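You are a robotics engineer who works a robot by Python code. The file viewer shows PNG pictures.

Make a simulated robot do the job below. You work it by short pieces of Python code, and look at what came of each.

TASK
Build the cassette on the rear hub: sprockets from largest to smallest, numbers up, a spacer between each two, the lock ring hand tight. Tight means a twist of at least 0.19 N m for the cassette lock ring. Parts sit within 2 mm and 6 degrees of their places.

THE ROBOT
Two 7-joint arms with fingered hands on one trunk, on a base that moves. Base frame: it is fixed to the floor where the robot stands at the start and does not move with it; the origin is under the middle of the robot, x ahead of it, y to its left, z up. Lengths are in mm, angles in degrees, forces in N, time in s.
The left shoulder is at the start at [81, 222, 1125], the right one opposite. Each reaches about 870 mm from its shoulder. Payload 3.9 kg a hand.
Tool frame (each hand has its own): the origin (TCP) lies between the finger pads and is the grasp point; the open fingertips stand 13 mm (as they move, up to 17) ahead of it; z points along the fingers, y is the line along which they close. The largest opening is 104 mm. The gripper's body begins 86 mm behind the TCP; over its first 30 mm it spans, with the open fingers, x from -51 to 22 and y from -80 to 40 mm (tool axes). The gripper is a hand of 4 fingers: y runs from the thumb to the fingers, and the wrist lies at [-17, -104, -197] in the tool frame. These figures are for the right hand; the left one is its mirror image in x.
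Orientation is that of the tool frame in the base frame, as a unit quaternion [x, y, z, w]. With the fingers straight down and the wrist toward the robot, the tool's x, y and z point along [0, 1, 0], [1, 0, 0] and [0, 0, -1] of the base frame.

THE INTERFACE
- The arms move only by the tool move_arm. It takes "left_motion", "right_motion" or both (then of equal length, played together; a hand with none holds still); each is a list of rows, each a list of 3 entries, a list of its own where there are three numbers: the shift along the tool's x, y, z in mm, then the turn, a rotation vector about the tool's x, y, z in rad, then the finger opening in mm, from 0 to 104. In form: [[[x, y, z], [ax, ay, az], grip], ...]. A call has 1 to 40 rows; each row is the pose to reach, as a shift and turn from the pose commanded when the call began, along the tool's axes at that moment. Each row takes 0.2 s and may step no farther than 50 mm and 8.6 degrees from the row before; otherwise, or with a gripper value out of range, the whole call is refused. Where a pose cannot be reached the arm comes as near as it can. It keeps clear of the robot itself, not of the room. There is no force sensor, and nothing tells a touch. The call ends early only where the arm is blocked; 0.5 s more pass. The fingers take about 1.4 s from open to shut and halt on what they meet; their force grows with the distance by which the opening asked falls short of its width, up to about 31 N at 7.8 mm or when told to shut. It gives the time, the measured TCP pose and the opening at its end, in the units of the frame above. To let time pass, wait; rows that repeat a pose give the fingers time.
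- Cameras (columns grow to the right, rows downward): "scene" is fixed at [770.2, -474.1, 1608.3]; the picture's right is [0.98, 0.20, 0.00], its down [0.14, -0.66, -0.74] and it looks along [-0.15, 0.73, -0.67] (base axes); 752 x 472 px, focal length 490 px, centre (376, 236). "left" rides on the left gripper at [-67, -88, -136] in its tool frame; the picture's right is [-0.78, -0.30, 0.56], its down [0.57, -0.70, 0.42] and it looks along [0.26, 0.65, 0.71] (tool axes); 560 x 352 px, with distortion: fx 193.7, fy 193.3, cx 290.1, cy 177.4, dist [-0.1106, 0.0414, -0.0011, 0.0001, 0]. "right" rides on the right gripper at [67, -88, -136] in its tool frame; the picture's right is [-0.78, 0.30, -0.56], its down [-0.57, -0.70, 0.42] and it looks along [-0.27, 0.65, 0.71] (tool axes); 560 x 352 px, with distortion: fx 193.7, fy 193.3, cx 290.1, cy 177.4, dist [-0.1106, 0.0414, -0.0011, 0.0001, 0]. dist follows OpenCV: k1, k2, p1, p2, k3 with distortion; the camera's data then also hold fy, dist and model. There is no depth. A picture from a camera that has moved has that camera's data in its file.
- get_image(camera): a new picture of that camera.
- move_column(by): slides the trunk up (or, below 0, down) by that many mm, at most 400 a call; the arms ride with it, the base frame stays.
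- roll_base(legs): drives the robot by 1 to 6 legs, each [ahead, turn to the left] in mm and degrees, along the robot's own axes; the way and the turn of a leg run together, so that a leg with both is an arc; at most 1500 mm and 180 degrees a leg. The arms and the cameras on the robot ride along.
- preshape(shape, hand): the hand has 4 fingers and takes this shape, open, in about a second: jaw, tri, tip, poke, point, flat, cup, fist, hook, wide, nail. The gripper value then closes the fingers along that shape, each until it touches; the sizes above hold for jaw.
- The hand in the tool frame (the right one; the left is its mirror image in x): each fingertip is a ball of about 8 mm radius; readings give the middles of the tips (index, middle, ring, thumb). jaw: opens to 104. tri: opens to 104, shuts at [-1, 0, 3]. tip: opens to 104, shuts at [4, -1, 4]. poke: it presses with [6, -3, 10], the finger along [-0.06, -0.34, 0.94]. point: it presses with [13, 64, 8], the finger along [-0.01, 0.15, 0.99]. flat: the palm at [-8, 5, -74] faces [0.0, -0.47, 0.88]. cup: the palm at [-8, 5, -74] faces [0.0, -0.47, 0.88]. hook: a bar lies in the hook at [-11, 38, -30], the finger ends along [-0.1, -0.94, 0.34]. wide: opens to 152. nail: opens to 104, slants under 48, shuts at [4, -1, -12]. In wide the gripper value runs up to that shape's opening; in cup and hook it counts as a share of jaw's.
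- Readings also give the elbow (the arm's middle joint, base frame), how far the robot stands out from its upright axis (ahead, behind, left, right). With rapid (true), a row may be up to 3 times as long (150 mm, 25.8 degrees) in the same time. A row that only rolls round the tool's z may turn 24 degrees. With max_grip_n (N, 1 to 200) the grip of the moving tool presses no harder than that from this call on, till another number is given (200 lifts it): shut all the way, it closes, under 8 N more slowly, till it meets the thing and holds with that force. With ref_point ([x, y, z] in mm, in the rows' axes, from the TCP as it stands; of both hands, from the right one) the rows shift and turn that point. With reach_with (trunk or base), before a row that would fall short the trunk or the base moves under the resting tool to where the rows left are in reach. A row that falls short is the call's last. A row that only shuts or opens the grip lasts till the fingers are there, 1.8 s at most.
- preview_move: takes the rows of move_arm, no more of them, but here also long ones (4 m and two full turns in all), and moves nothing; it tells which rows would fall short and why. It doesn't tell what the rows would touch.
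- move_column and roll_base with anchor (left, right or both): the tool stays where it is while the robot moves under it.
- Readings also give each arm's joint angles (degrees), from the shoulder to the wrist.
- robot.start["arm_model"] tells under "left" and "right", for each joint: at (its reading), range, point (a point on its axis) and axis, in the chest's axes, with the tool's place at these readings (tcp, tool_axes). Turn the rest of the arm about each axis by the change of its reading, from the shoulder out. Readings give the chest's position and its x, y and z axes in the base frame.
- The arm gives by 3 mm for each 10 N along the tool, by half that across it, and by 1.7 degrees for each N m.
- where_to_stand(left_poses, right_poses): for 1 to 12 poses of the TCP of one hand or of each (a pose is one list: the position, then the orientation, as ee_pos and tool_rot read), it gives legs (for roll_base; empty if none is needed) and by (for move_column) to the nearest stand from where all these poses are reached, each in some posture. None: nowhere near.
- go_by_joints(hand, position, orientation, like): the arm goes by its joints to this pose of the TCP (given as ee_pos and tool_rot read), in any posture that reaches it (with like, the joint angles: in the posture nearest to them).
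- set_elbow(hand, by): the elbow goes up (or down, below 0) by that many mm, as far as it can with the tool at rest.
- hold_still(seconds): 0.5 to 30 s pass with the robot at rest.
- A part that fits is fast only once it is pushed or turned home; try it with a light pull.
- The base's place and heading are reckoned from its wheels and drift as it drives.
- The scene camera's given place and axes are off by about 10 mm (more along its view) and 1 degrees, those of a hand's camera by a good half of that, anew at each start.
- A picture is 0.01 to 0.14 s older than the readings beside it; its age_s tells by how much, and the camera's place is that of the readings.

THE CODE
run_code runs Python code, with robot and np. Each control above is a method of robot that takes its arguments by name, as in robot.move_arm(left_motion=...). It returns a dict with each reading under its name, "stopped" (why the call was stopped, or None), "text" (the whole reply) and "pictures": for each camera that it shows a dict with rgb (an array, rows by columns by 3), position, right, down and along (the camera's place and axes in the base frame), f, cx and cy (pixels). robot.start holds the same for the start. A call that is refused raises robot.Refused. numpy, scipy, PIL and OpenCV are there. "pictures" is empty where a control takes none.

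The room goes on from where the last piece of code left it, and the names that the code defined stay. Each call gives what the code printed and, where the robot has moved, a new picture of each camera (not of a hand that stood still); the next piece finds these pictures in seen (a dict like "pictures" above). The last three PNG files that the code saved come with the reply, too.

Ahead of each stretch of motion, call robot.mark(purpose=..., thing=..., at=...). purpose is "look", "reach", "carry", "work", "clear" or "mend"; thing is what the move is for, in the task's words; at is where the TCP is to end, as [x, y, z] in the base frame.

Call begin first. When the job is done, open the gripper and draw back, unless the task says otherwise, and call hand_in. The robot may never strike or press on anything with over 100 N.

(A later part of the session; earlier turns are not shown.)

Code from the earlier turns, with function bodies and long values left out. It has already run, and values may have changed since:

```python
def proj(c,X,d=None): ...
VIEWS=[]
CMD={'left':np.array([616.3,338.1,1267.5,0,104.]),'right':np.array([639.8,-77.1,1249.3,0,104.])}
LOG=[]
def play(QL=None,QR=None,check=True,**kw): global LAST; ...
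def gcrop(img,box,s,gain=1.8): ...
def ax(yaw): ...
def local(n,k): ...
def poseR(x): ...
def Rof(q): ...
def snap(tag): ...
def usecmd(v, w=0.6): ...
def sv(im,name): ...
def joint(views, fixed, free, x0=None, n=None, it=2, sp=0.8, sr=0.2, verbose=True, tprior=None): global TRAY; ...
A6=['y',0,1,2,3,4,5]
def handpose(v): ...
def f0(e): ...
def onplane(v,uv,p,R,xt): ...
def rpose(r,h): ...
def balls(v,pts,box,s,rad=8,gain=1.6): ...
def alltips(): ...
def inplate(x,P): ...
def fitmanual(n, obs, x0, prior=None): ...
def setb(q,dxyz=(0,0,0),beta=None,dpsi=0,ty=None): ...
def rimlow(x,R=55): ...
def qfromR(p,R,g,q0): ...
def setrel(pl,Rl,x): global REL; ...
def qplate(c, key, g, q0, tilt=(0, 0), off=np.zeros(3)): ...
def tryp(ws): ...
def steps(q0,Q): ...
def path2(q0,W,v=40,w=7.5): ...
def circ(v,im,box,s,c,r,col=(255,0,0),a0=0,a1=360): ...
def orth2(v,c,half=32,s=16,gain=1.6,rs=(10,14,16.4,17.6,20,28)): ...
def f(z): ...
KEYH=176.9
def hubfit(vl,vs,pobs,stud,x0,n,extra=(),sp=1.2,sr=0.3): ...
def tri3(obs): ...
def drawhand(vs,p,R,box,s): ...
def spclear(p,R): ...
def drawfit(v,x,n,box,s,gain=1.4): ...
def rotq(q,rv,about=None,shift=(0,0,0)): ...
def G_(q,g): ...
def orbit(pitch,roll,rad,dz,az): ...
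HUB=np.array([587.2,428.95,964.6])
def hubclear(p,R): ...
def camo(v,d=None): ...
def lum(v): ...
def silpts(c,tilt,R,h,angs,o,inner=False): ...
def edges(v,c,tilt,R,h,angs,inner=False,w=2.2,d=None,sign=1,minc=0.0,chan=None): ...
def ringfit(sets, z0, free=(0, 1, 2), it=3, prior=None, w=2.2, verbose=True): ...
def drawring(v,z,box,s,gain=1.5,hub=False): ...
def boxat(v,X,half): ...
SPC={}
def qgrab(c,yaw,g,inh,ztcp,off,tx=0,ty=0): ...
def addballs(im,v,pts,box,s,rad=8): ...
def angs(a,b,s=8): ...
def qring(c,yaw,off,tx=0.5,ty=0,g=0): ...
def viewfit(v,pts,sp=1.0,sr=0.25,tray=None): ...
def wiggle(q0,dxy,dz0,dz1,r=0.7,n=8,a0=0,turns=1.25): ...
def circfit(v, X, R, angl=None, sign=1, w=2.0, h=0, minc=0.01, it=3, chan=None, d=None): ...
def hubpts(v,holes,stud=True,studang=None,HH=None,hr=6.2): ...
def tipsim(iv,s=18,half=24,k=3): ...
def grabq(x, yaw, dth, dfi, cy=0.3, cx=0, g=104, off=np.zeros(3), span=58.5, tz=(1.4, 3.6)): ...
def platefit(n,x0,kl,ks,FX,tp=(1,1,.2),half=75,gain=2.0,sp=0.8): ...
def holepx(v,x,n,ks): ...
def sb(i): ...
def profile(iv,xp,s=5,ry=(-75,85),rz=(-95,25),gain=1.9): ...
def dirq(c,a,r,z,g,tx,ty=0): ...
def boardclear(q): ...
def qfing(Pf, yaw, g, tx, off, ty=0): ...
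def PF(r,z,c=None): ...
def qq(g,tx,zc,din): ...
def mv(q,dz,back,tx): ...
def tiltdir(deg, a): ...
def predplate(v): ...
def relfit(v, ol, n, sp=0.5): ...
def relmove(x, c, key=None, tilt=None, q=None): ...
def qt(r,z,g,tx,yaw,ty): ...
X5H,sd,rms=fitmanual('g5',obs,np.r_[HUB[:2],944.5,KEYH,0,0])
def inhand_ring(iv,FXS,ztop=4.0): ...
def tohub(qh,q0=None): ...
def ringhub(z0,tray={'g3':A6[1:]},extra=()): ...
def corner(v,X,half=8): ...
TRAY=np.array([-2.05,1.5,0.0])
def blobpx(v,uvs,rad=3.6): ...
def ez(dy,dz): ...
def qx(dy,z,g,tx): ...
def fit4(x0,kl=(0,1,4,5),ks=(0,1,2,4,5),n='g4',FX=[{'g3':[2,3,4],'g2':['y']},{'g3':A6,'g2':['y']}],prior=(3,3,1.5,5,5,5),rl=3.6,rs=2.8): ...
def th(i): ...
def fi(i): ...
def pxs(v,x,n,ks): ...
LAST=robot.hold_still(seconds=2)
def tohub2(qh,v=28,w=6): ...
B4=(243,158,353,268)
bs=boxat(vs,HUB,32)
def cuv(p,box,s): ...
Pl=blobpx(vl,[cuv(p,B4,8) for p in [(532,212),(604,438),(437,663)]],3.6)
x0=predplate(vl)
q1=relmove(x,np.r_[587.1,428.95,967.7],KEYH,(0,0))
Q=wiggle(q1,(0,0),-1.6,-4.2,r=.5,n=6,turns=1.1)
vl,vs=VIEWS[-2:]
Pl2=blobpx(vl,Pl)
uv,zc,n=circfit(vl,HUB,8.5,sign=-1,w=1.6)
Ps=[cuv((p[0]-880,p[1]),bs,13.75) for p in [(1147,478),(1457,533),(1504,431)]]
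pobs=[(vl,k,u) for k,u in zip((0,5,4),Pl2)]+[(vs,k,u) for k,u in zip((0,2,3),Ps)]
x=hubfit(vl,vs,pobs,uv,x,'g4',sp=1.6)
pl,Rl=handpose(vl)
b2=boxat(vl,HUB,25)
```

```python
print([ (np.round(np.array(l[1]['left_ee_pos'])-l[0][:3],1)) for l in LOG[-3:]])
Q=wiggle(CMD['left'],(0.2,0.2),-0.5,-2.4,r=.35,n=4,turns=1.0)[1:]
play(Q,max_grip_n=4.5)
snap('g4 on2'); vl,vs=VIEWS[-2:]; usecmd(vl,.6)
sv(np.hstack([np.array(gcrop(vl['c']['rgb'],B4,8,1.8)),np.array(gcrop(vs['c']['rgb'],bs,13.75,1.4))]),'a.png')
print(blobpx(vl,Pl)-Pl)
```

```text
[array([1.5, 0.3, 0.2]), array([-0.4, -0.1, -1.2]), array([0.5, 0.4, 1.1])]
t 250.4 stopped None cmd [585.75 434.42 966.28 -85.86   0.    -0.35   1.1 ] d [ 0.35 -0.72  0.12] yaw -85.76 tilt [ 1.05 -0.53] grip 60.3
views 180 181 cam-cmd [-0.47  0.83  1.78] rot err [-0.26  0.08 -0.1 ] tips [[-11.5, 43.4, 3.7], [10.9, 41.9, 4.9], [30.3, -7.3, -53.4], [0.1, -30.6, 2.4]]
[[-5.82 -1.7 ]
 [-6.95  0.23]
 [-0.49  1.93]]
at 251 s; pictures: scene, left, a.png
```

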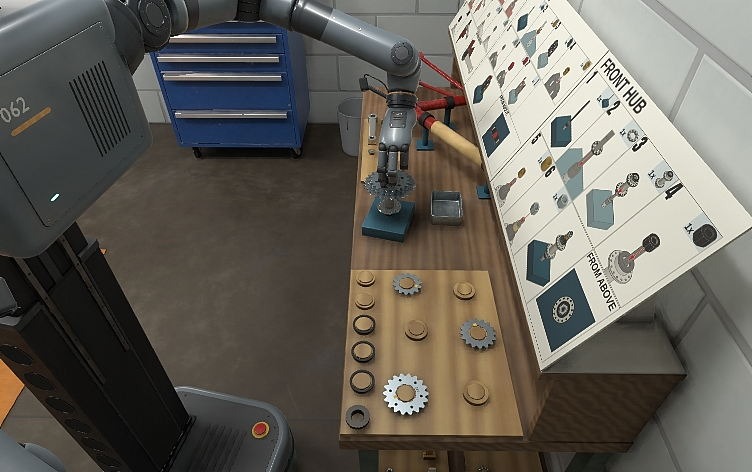

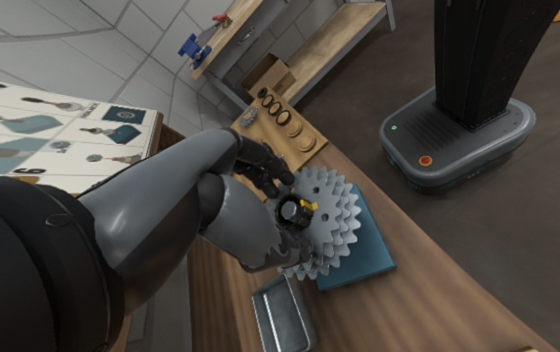

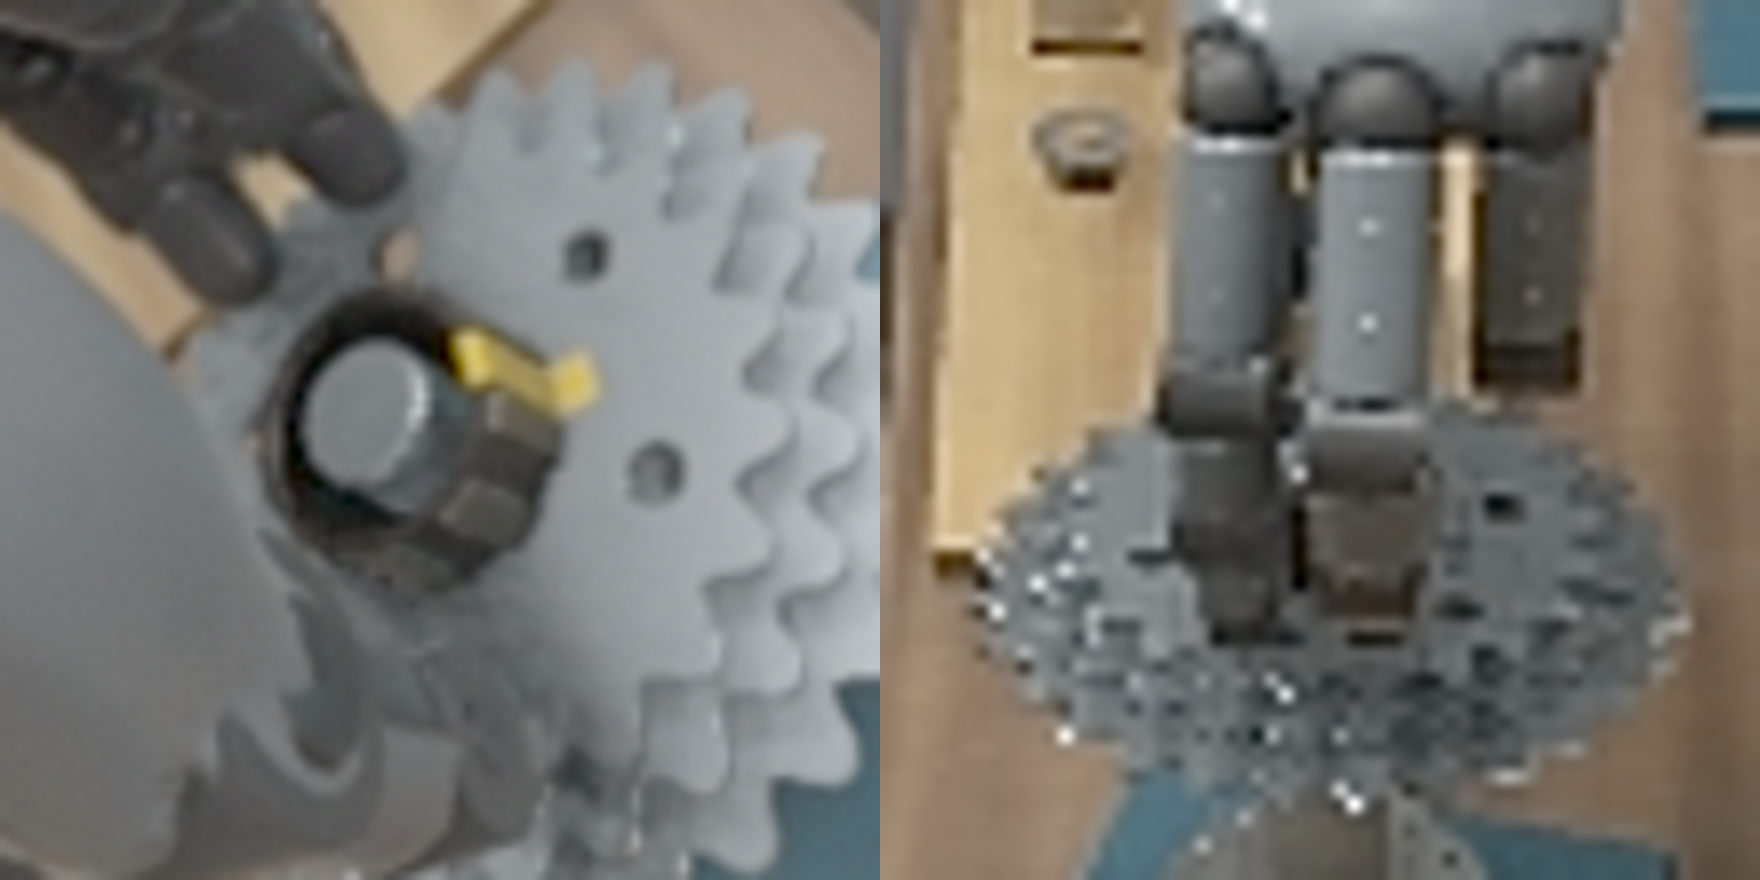

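```python
vl.pop('d',None); viewfit(vl,[(HUB,cuv((366,412),B4,8),.15)],sp=1.6,sr=.3)
uv,zc,n=circfit(vl,HUB,8.5,sign=-1,w=1.6); print(uv,zc,n)
Pl2=blobpx(vl,[cuv(p,B4,8) for p in [(586,256),(656,473)]])
Ps=[cuv((p[0]-880,p[1]),bs,13.75) for p in [(1150,556),(1457,609),(1502,505)]]
vl.pop('d',None)
pobs=[(vl,k,u) for k,u in zip((0,5),Pl2)]+[(vs,k,u) for k,u in zip((0,2,3),Ps)]
x=hubfit(vl,vs,pobs,uv,np.r_[HUB[:2],950,177,0,0],'g4',sp=1.6)
pl,Rl=handpose(vl); print('true-cmd',pl-CMD['left'][:3])
sv(np.hstack([drawfit(vl,x,'g4',B4,8,1.8),drawfit(vs,x,'g4',bs,13.75,1.4)]),'a.png')
print(SPC, TRAY)
import pprint
for l in LOG[-40:]: print(l[0], l[1]['time_s'], l[1]['left_grip_width'])
```

```text
view err [-0.34  2.89 -0.35 -0.23 -0.04  0.  ] res [-0.   0.1]
[288.16 209.04] [587.3  428.92   8.31] 24
plate [586.25 430.24 949.07 178.02   1.27   1.5 ] sd [0.26 0.53 0.35 0.7  1.26 1.28] 
 view err [-0.33  2.66 -1.35 -0.24 -0.    0.05] res [ 0.  -0.7 -0.1  0.7  0.4  0.3  0.5  0.4 -1.2 -0.5  0.   0.1 -0.2  1.7 -0.8 -0.8 -0.   0.2]
true-cmd [ 0.83  3.18 -0.14]
{1: array([579.31, 230.03, 838.6 ,   0.  ,   0.  ,  21.88,   3.  ,  17.7 ]), 2: array([591.59, 169.87, 838.13,   0.  ,   0.  ,  22.06,   3.  ,  17.7 ]), 3: array([603.91, 109.77, 838.16,   0.  ,   0.  ,  22.12,   3.  ,  17.7 ]), 4: array([616.4 ,  49.62, 838.7 ,   0.  ,   0.  ,  21.95,   3.  ,  17.7 ]), 5: array([628.76, -10.37, 838.84,   0.  ,   0.  ,  21.91,   3.  ,  17.7 ])} [-1.77  1.48 -0.13]
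[588.25 428.15 953.29 -15.     0.     0.5    0.  ] 164.1 36.1
[589.25 427.15 983.29 -15.    64.     0.5    0.  ] 166.1 62.1
[784.94 241.13 856.4   -8.2  104.     0.5    0.  ] 168.6 101.1
[784.94 241.33 838.9   -8.2  104.     0.     0.  ] 170.0 101.1
[784.94 241.33 838.9   -8.2    0.     0.     0.  ] 170.9 88.3
[784.24 241.33 843.9   -8.2    0.     0.     0.  ] 172.0 85.1
[784.24 241.33 853.4   -8.2  104.     0.     0.  ] 174.4 97.6
[776.74 245.46 854.14  56.92 104.    -1.01  -7.73] 183.8 97.6
[777.14 245.88 839.23  56.92 104.    -1.01  -7.73] 187.6 97.6
[777.14 245.88 839.23  56.92   0.    -1.01  -7.73] 189.0 94.8
[777.14 245.88 842.43  56.92   0.    -1.01  -7.73] 190.3 91.2
[782.44 243.98 841.03  56.92  89.    -0.01  -7.73] 191.6 91.6
[ 767.82  200.7   862.   -110.     32.     35.      0.  ] 197.6 33.1
[ 771.79  217.66  852.92 -110.     38.     35.      0.  ] 199.1 38.1
[ 773.84  223.3   852.92 -110.     38.     35.      0.  ] 200.2 37.9
[ 769.87  212.4   857.2  -110.      0.     46.      0.  ] 202.1 10.0
[ 763.72  195.48  899.2  -110.      0.     72.      0.  ] 203.8 9.4
[ 585.2   392.79  978.   -100.18    0.     67.34  -12.13] 206.3 9.4
[583.27 393.55 973.94 -99.32   0.    67.23 -12.89] 207.4 9.4
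[583.97 391.45 970.34 -99.32   0.    67.23 -12.89] 208.5 9.4
[580.94 373.95 971.42 -94.    38.    35.     0.  ] 210.9 39.4
[593.27 168.96 854.5  -15.    58.     0.5    0.  ] 214.1 55.2
[592.79 169.09 841.7  -15.     0.     0.5    0.  ] 216.5 36.8
[594.53 168.63 854.7  -15.     0.     0.5    0.  ] 218.0 36.4
[589.1 427.2 972.8 -15.    0.    0.5   0. ] 220.6 34.7
[589.1  426.65 963.6  -15.     0.     0.5    0.  ] 222.7 35.5
[589.   426.65 958.8  -15.     0.     0.5    0.  ] 223.4 35.5
[590.   425.65 985.8  -15.    64.     0.5    0.  ] 225.5 63.3
[697.26 117.6  855.8   41.3  104.     1.     0.  ] 228.2 103.3
[695.86 120.1  841.2   41.3  104.     1.4    0.  ] 229.3 103.3
[695.86 120.1  841.2   41.3    0.     1.4    0.  ] 231.0 84.5
[696.46 120.63 844.2   41.3    0.     1.4    0.  ] 232.1 85.0
[693.68 118.19 840.6   41.3   92.     1.5    0.  ] 234.3 91.2
[693.68 118.19 839.7   41.3   92.     3.2    0.  ] 235.0 91.6
[692.56 117.2  841.    41.3    0.     0.7    0.  ] 237.3 76.6
[693.83 118.32 844.    41.3    0.     0.7    0.  ] 238.9 76.9
[693.83 118.32 847.    41.3    0.     0.7    0.  ] 239.6 76.9
[586.5  435.7  972.82 -85.75   0.    -0.68   1.47] 247.0 76.9
[585.55 434.22 968.68 -85.86   0.    -0.35   1.1 ] 248.9 76.5
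[585.75 434.42 966.28 -85.86   0.    -0.35   1.1 ] 250.4 60.3
at 251 s; pictures: a.png
```

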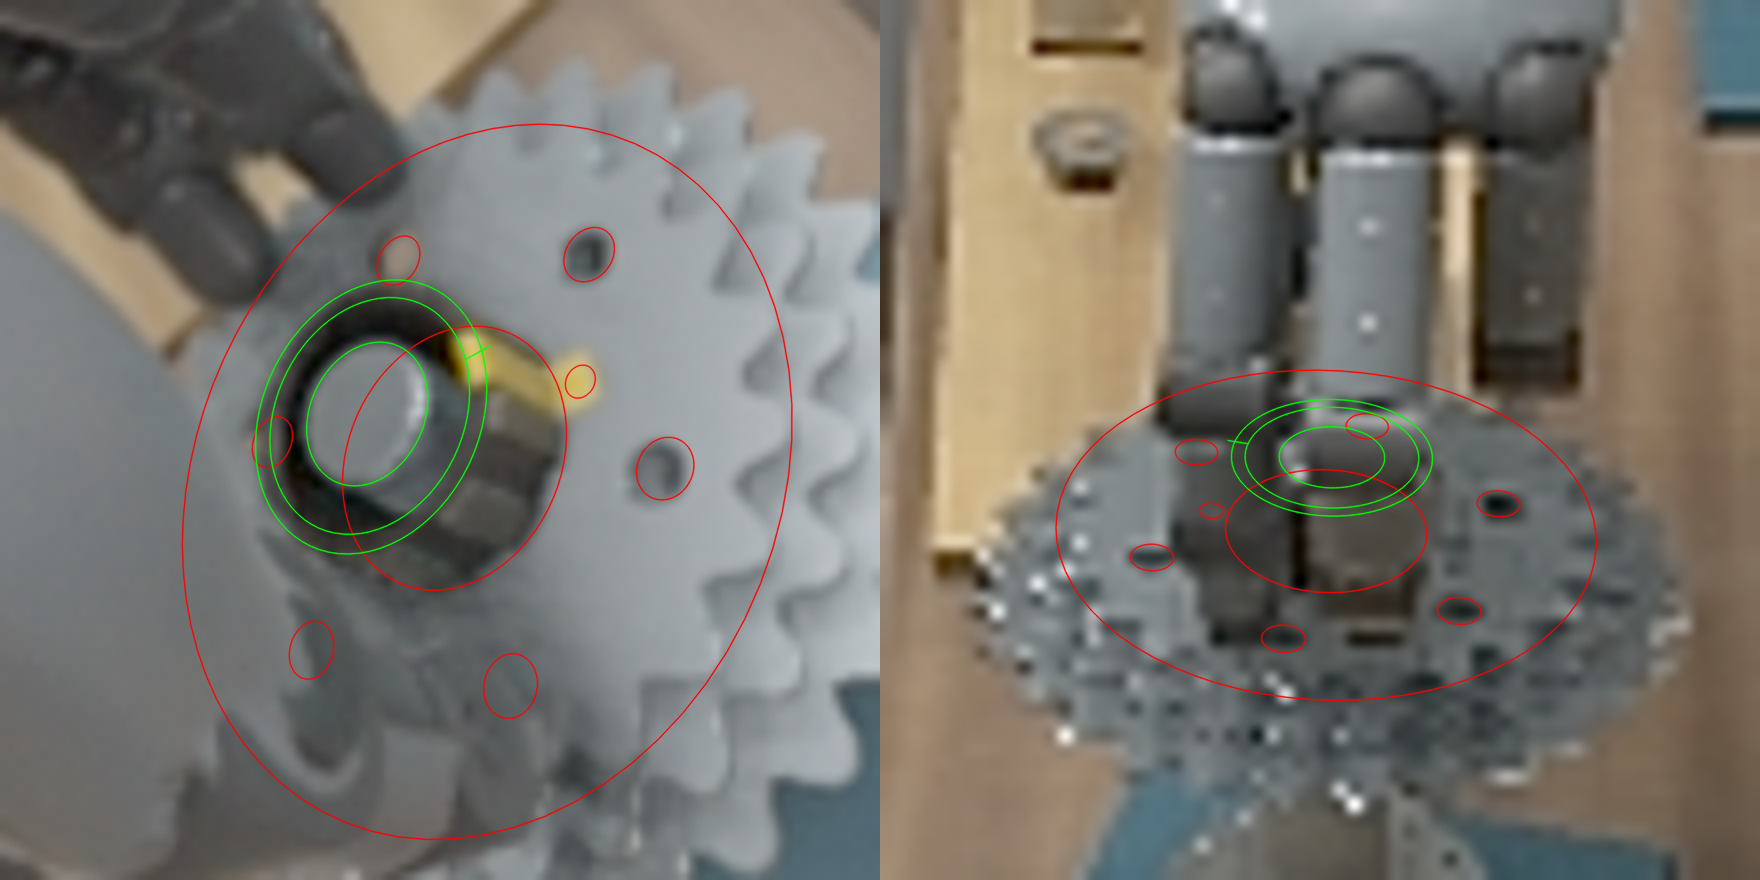

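```python
X4H=x.copy()
q0=CMD['left'].copy(); q0[4]=64
qa=setb(q0,(0.5,-4,26)); qa[3]=-83
robot.mark(purpose='clear',thing='third sprocket',at=[float(v) for v in qa[:3]])
play(np.array([setb(q0,(0,0,2)),setb(q0,(0.1,-0.5,13)),qa]),max_grip_n=5)
S=SPC[3].copy(); S[0]-=0.4
qg=qgrab(S,-15,58,(0.7,-1.0),842.3,np.array([-0.6,0,0.7]),tx=0.5); qh=setb(qg,(0,0,13)); print(qg)
q0=CMD['left']; D=qh-q0
a=q0+D*0.25; a[2]=985; b=q0+D*0.62; b[2]=935; c=q0+D*0.96; c[2]=qh[2]+22
Q=path2(q0,[a,b,c,qh]); print(len(Q),min(boardclear(q) for q in Q))
robot.mark(purpose='reach',thing='third spacer',at=[float(v) for v in qg[:3]])
play(Q)
snap('sp3 hover'); vl,vs=VIEWS[-2:]; usecmd(vl,.6)
```

```text
t 251.9 stopped None cmd [586.25 430.42 992.28 -83.    64.    -0.35   1.1 ] d [0.35 0.98 0.72] yaw -83.01 tilt [ 1.27 -0.15] grip 64.3
[604.89 108.84 841.6  -15.    58.     0.5    0.  ]
12 156
t 254.9 stopped None cmd [604.89 108.84 854.6  -15.    58.     0.5   -0.  ] d [-0.09  1.16 -0.5 ] yaw -14.86 tilt [-0.62  0.24] grip 58.4
views 182 183 cam-cmd [-1.68  1.11 -0.29] rot err [ 0.19  0.05 -0.09] tips [[-9.6, 36.0, 4.2], [10.9, 37.6, 3.7], [30.3, -7.3, -53.4], [0.0, -36.7, 2.9]]
at 255 s; pictures: scene, left
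```

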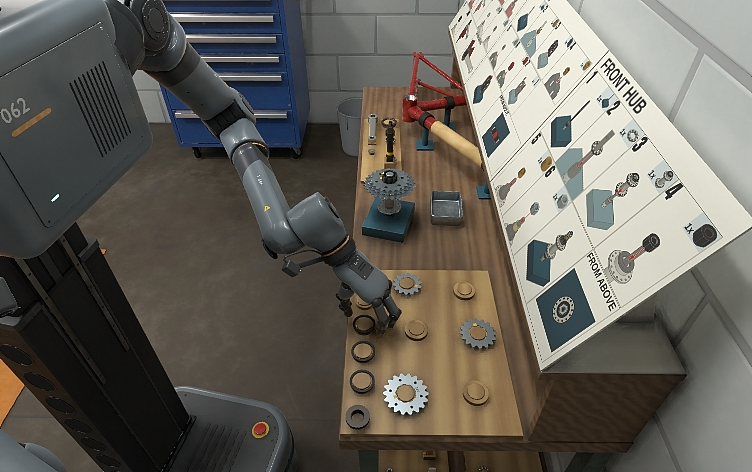

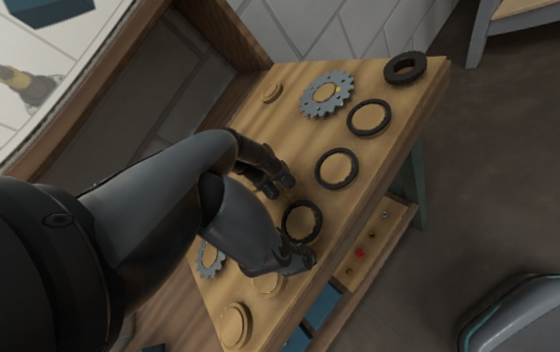

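```python
print([(i,v['tag']) for i,v in enumerate(VIEWS) if v['cam']=='left'][-22:])
FXS=[{'g3':A6},{'g3':A6,'g2':['y']}]
joint([vl,vs],FXS,None,tprior=np.array([.5,.5,.05]))
pl,Rl=handpose(vl); print('true-cmd',pl-CMD['left'][:3],TRAY)
sets=[(vl,angs(-140,100),False),(vl,angs(-10,110),True),(vs,angs(180,360),False)]
z=ringfit(sets,S,free=(0,1),prior=np.array([2,2,1.5,2,2,.7,.5,.5]))
print('in hand',Rl.T@(z[:3]-pl))
sv(np.hstack([drawring(vl,z,boxat(vl,z[:3],40),10),drawring(vs,z,boxat(vs,z[:3],25),16)]),'a.png')
```

```text
[(140, 'g5 hub hover'), (142, 'g5 hook'), (144, 'g5 hook2'), (146, 'g5 dropped'), (148, 'sp2 hover'), (150, 'sp2 grip'), (152, 'sp2 lifted'), (154, 'sp2 hub hover'), (156, 'sp2 on'), (158, 'g4 hover'), (160, 'g4 closed'), (162, 'g4 test'), (164, 'g4 tipped'), (166, 'g4 tipped2'), (168, 'g4 closed2'), (170, 'g4 test2'), (172, 'g4 test3'), (174, 'g4 test4'), (176, 'g4 hub hover'), (178, 'g4 on'), (180, 'g4 on2'), (182, 'sp3 hover')]
tray [-1.75  1.58 -0.13] rms 0.22 bad [(1, 'g3', 'y', array([-0.7,  0.2]))]
 view err [-0.41  0.08 -0.37  0.09 -0.11  0.04]
true-cmd [-0.81  0.63  0.23] [-1.75  1.58 -0.13]
ring [604.28 109.92 838.16   0.     0.    22.12   3.    17.7 ] sd [0.08 0.09] n [26, 16, 20] rms px 0.4
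in hand [ 0.46  0.23 16.66]
at 255 s; pictures: a.png
```

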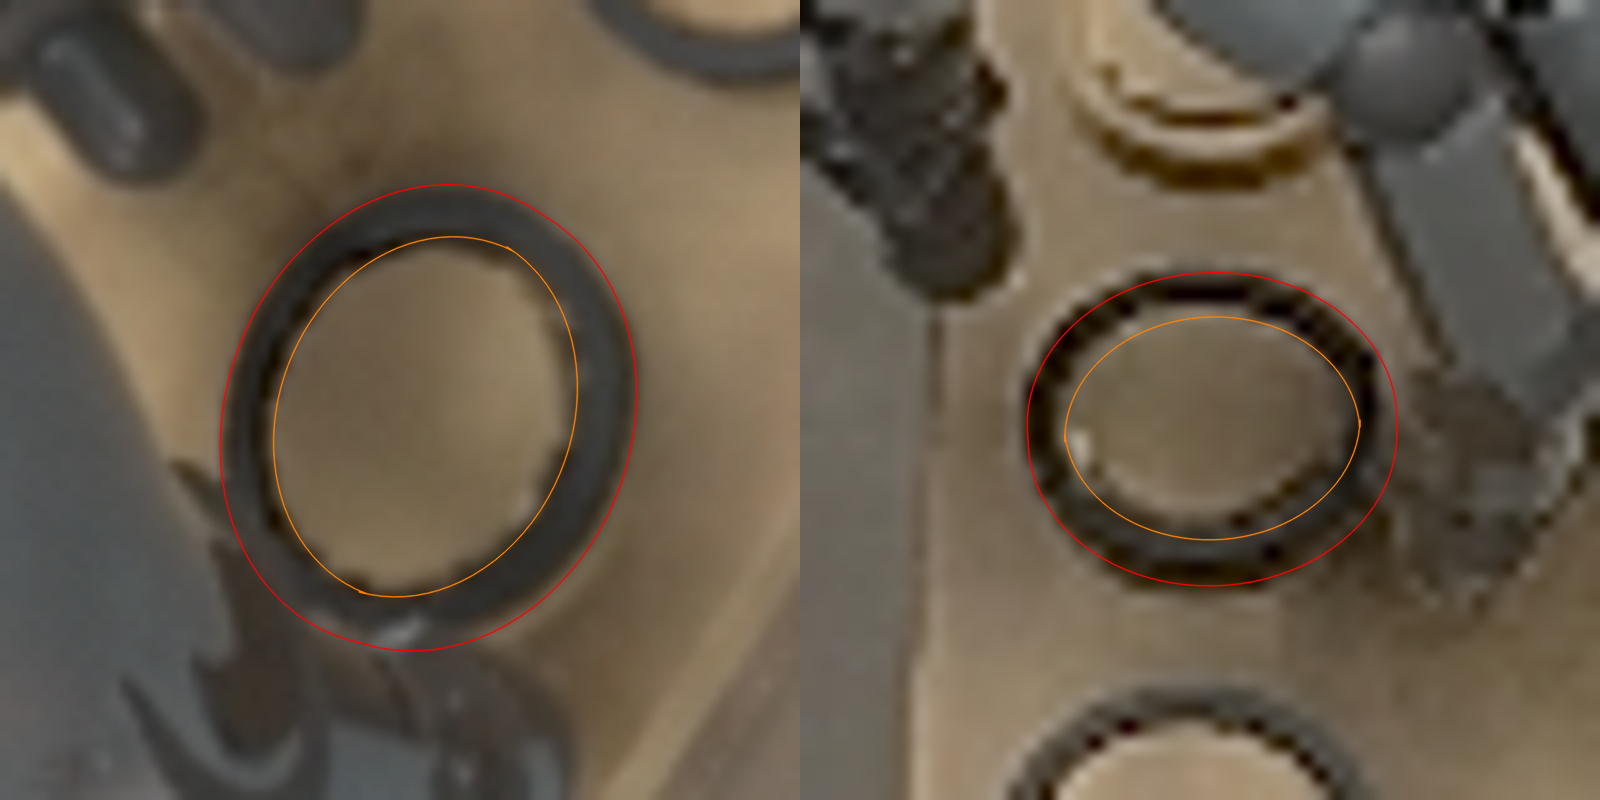

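```python
def spacer_pick(qg):
    q0=CMD['left'].copy(); g0=q0[4]
    Q=[q0+(qg-q0)*u for u in (0.35,0.8,1,1)]
    qc=qg.copy(); qc[4]=0
    play(np.array(Q+[qc,qc]),max_grip_n=5)
    print('tips',LAST['left_fingertips'])
    return qc
def lift_rows(qc,rows):
    xh,yh=ax(qc[3]); return np.array([setb(qc,yh*a+np.array([0,0,b])) for a,b in rows])
qg=np.array([605.3,108.85,841.75,-15,58,0.5,0])
qc=spacer_pick(qg)
if 33<LAST['left_grip_width']<40:
    robot.mark(purpose='carry',thing='third spacer',at=[589.0,426.7,963.5])
    play(lift_rows(qc,[(1,.4),(1.8,.9),(1.8,1.3),(1.8,3),(1.8,7),(1.8,13)]),max_grip_n=5)
snap('sp3 lifted'); vl,vs=VIEWS[-2:]; usecmd(vl,.6)
z,rb=inhand_ring(len(VIEWS)-2,FXS)
sv(np.hstack([drawring(vl,z,boxat(vl,z[:3],40),10),drawring(vs,z,boxat(vs,z[:3],25),16)]),'a.png')
```

```text
t 257.3 stopped None cmd [605.3  108.85 841.75 -15.     0.     0.5    0.  ] d [0.8  0.85 0.95] yaw -14.95 tilt [-0.25 -0.05] grip 35.1
tips [[-9.1, 21.0, 5.5], [10.6, 22.3, 4.1], [30.3, -7.3, -53.4], [-0.4, -34.9, 3.0]]
t 258.9 stopped None cmd [607.04 108.38 854.75 -15.     0.     0.5    0.  ] d [-0.74  0.82  0.85] yaw -14.95 tilt [-0.46  0.22] grip 33.5
views 184 185 cam-cmd [-1.05  0.28  2.17] rot err [ 0.07 -0.01 -0.05] tips [[-8.6, 19.9, 4.0], [11.3, 20.4, 3.9], [30.1, -5.2, -63.3], [-0.1, -32.5, 3.2]]
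ring [603.59 110.89 853.41   1.04   0.92  21.7    2.5   17.5 ] sd [0.24 0.09 0.23 0.69 0.73] n [12, 19, 13, 18] rms px 0.35
184 in hand [ 1.12 -3.37  2.45] normal [-0.67  0.71]
at 259 s; pictures: scene, left, a.png
```

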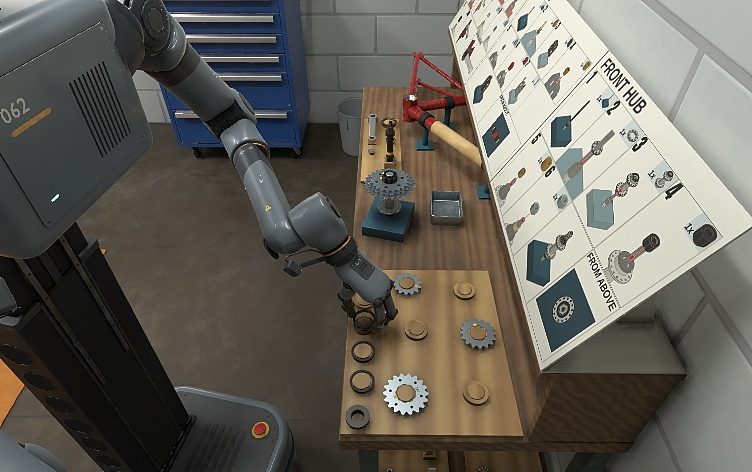

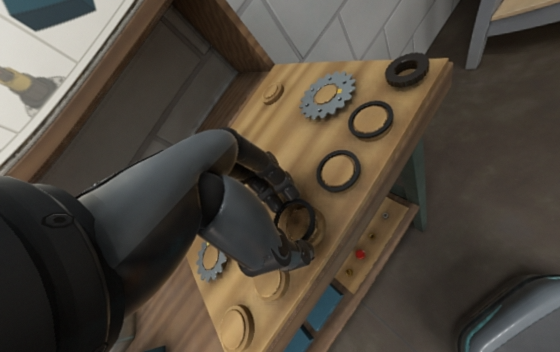

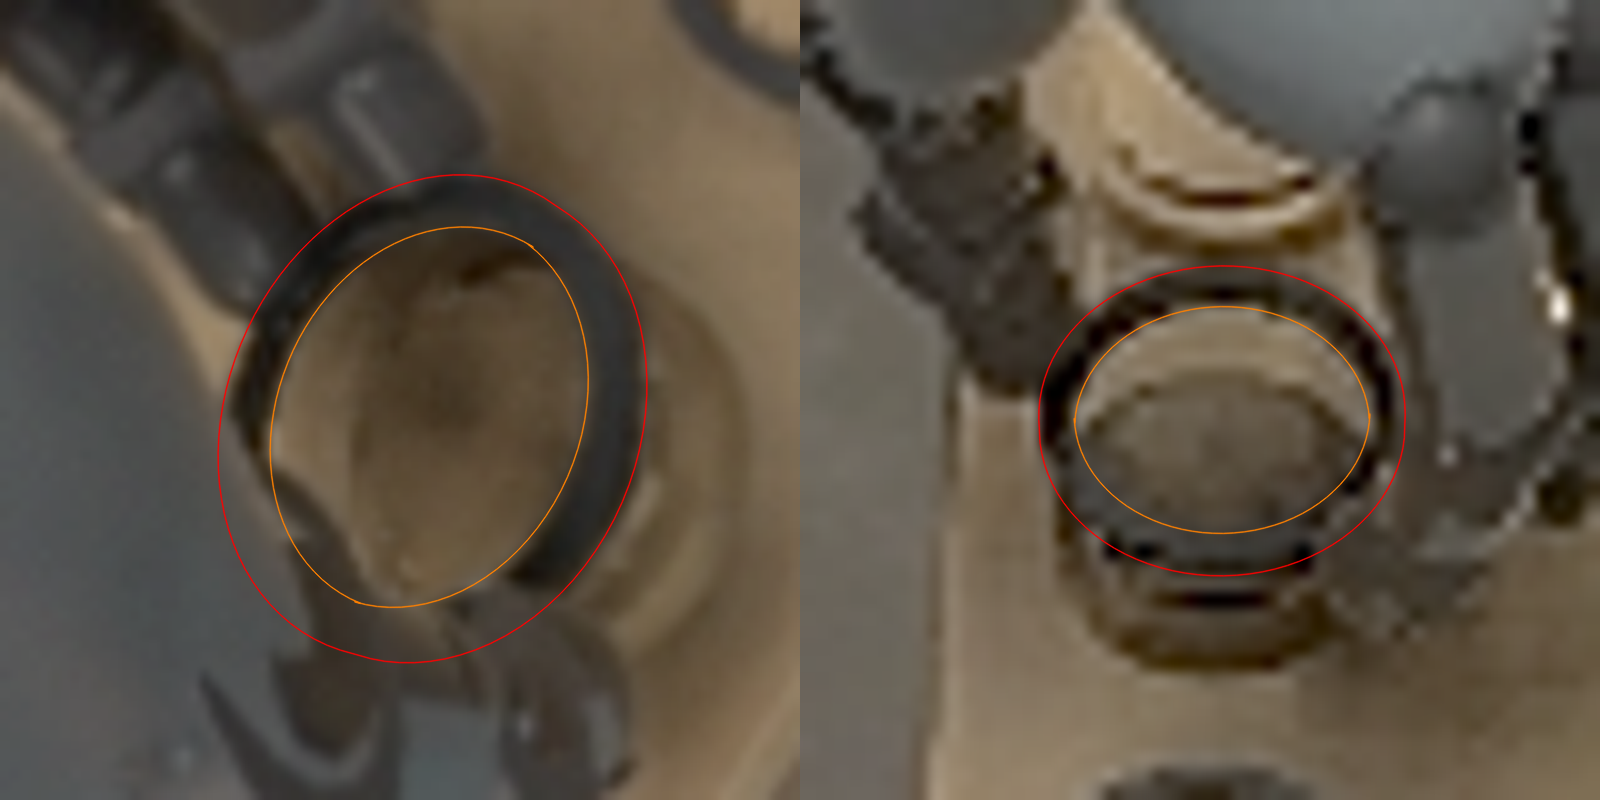

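```python
T_=TRAY.copy(); z2,rb2=inhand_ring(152,FXS); TRAY=T_
qh=np.array([589.1,426.7,972.8,-15,0,.5,0]); qh[:3]-=Rof(qh)@(rb-rb2); print(qh)
play(tohub(qh),max_grip_n=5)
snap('sp3 hub hover'); vl,vs=VIEWS[-2:]; usecmd(vl,.6)
zz=ringhub(z)
```

```text
ring [592.21 170.73 852.39  -1.59  -0.88  21.7    2.5   17.5 ] sd [0.24 0.09 0.26 0.74 0.66] n [12, 20, 13, 18] rms px 0.34
152 in hand [ 1.11 -1.92  2.93] normal [ 1.28 -1.75]
[590.49 426.32 972.3  -15.     0.     0.5    0.  ]
t 261.7 stopped None cmd [590.49 426.32 972.3  -15.     0.     0.5    0.  ] d [0.71 2.58 0.7 ] yaw -14.95 tilt [-0.39  0.13] grip 33.5
views 186 187 cam-cmd [-0.5   0.47  2.23] rot err [ 0.02 -0.06 -0.03] tips [[-8.6, 19.9, 4.0], [11.3, 20.4, 3.9], [30.1, -5.2, -63.3], [-0.1, -32.5, 3.2]]
view err [-2.52  0.7  -0.88  0.01  0.18  0.09] res [-0.2  0.1  5.6 -2.6 -0.9  1.  -0.   1.4 -1.4  0.4 -2.7  0.2  1.5 -0.4]
true-cmd [-0.64  2.22  1.7 ]
pred [586.87 430.49 971.59]
ring [587.11 430.72 970.71   0.09   0.36  21.7    2.5   17.5 ] sd [0.43 0.15 0.37 1.07 0.94] n [10, 11, 9, 14] rms px 0.31
offset [-0.09  1.77  6.11] in hand [ 1.4  -3.18  3.32]
at 262 s; pictures: scene, left, a.png
```

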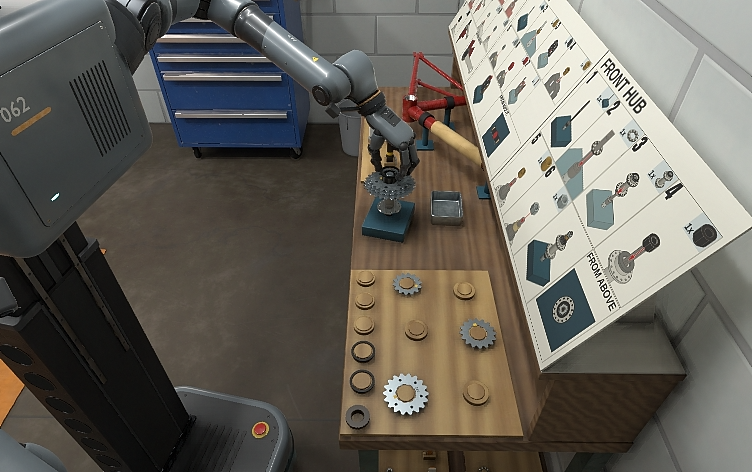

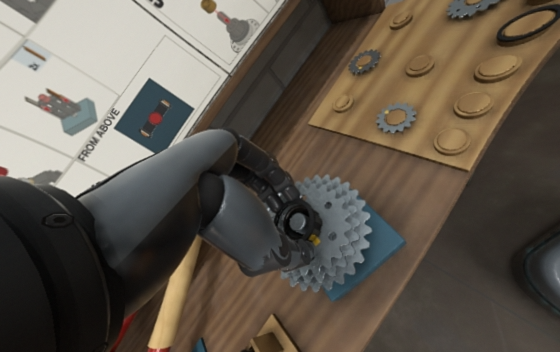

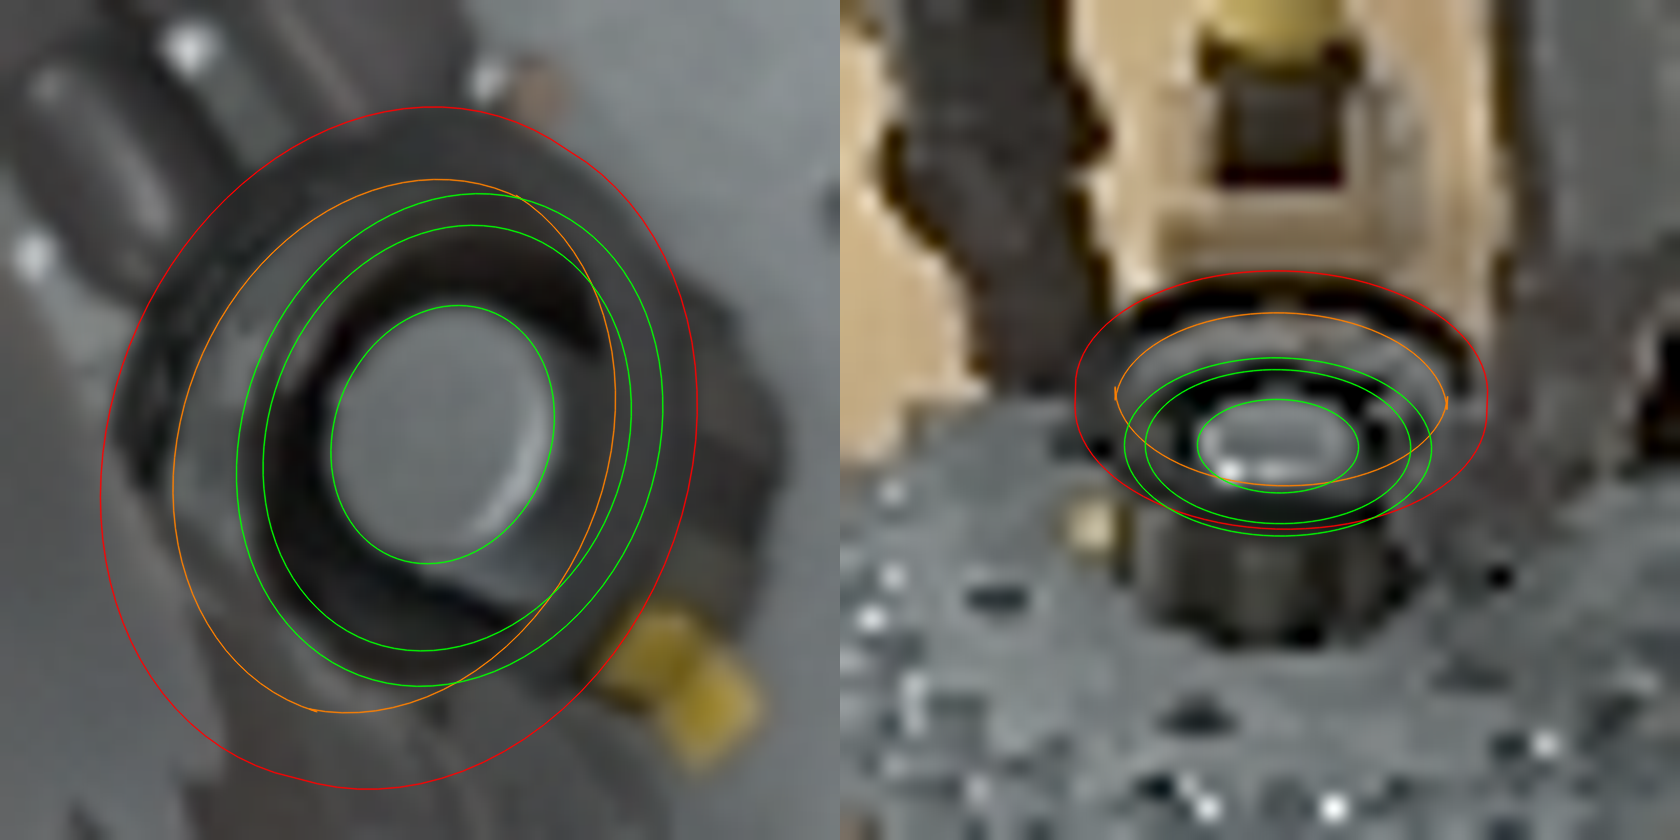

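```python
for iv,r_ in ((154,rb2),(186,rb)):
    vl,vs=VIEWS[iv],VIEWS[iv+1]; vl.pop('d',None); rb_=rb; rb=r_
    ex=[]
    zz=ringhub(z,tray={'g3':[2,3,4,5] if iv==154 else [3,4],'g2':['y'],'g1':['y']}); rb=rb_
    print(vl['cmd'], np.array(vl['r']['left_ee_pos'])-vl['cmd'][:3], circfit(vl,HUB,8.5,sign=-1,w=2.6)[0])
b2=(268,192,328,252)
sv(np.hstack([np.array(gcrop(VIEWS[i]['c']['rgb'],b2,14,1.9)) for i in (154,186)]),'b.png')
```

```text
view err [-1.84  0.04 -0.61  0.18  0.06  0.15] res [-0.1  0.   1.1  1.3 -1.  -1.6 -0.4 -1.5  1.5  1.1 -0.7  2.1 -0.8 -0.5]
true-cmd [-1.6   2.09  2.02]
pred [587.3  430.   971.41]
ring [587.12 430.06 971.42  -0.16  -1.52  21.7    2.5   17.5 ] sd [0.41 0.11 0.38 1.   0.89] n [10, 11, 9, 14] rms px 0.19
offset [-0.08  1.11  6.82] in hand [ 1.12 -2.11  2.92]
[589.1 427.2 972.8 -15.    0.    0.5   0. ] [-0.3  0.8  0.8] [296.49 220.78]
view err [-2.29  0.73 -0.56 -0.01  0.09  0.  ] res [-0.2  0.1  0.6 -0.3 -0.4 -0.6  0.7  2.1 -0.7 -0. ]
true-cmd [-0.47  2.3   1.44]
pred [587.03 430.58 971.33]
ring [587.1  430.75 970.66   0.15   0.31  21.7    2.5   17.5 ] sd [0.43 0.15 0.37 1.07 0.95] n [10, 11, 9, 14] rms px 0.31
offset [-0.1   1.8   6.06] in hand [ 1.31 -3.33  3.11]
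[590.49 426.32 972.3  -15.     0.     0.5    0.  ] [0.71 2.58 0.7 ] [296.93 221.35]
at 262 s; pictures: a.png, b.png
```

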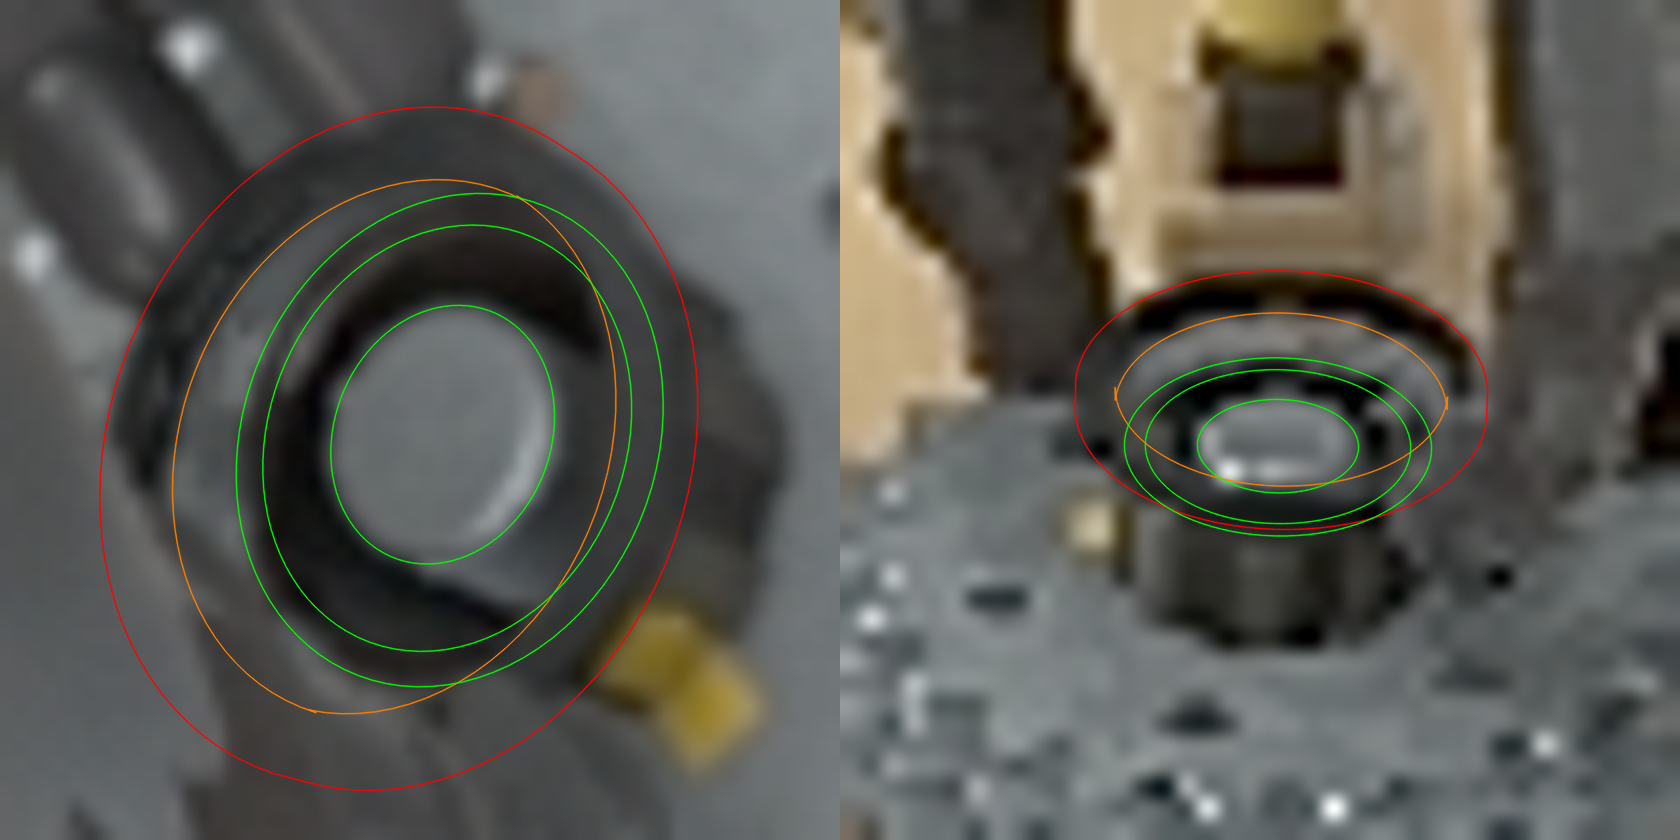

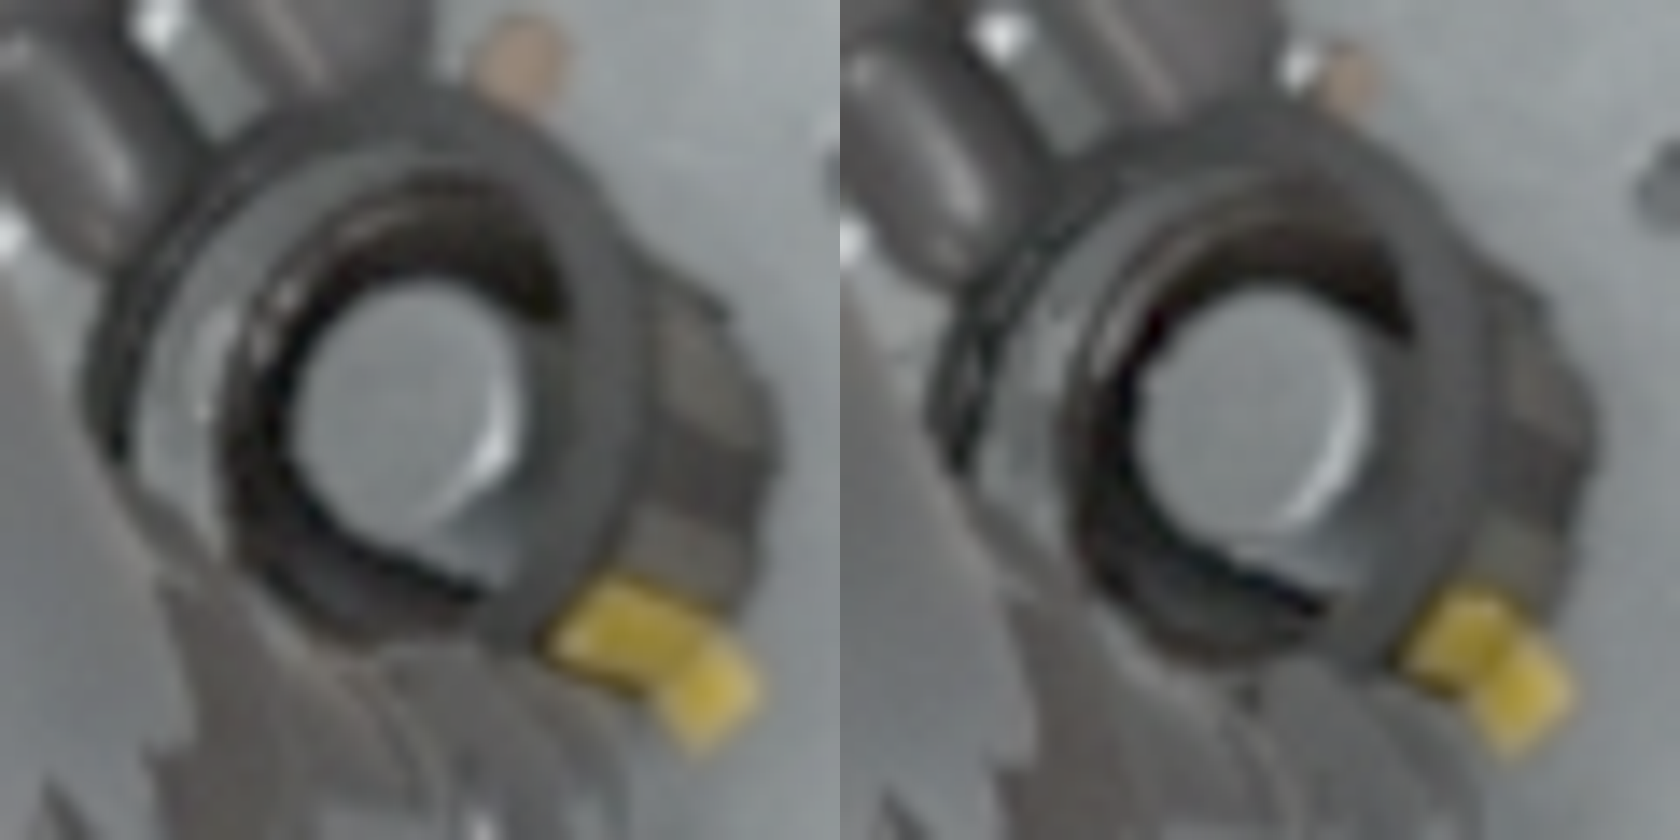

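```python
play(wiggle(CMD['left'],(0.1,-1.35),-4.3,-8.8,r=.6,n=6,turns=1.1),max_grip_n=5)
snap('sp3 on'); vl,vs=VIEWS[-2:]; usecmd(vl,.6)
zz=ringhub(z,tray={'g3':[3,4],'g2':['y'],'g1':['y']})
sv(np.hstack([np.array(gcrop(VIEWS[i]['c']['rgb'],b2,14,1.9)) for i in (156,len(VIEWS)-2)]),'b.png')
```

```text
t 263.6 stopped None cmd [590.59 424.97 963.5  -15.     0.     0.5    0.  ] d [-0.99 -0.57  1.  ] yaw -14.95 tilt [-0.46  0.22] grip 33.6
views 188 189 cam-cmd [-1.62 -0.23  2.11] rot err [ 0.19  0.06 -0.02] tips [[-8.6, 19.9, 4.0], [11.3, 20.4, 3.9], [30.1, -5.2, -63.3], [-0.1, -32.5, 3.2]]
view err [-0.97  0.3  -0.2  -0.02 -0.03 -0.05] res [-0.1  0.1  0.  -1.2  0.1  0.4  0.3  2.  -0.7 -0.5]
true-cmd [-1.07  0.59  0.84]
pred [586.53 427.51 961.93]
ring [587.7  428.4  960.71   3.81  -6.85  21.7    2.5   17.5 ] sd [0.71 0.13 0.68 2.05 1.38] n [11, 4, 9, 12] rms px 0.32
offset [ 0.5  -0.55 -3.89] in hand [ 2.28 -2.45  3.66]
at 264 s; pictures: scene, left, a.png, b.png
```

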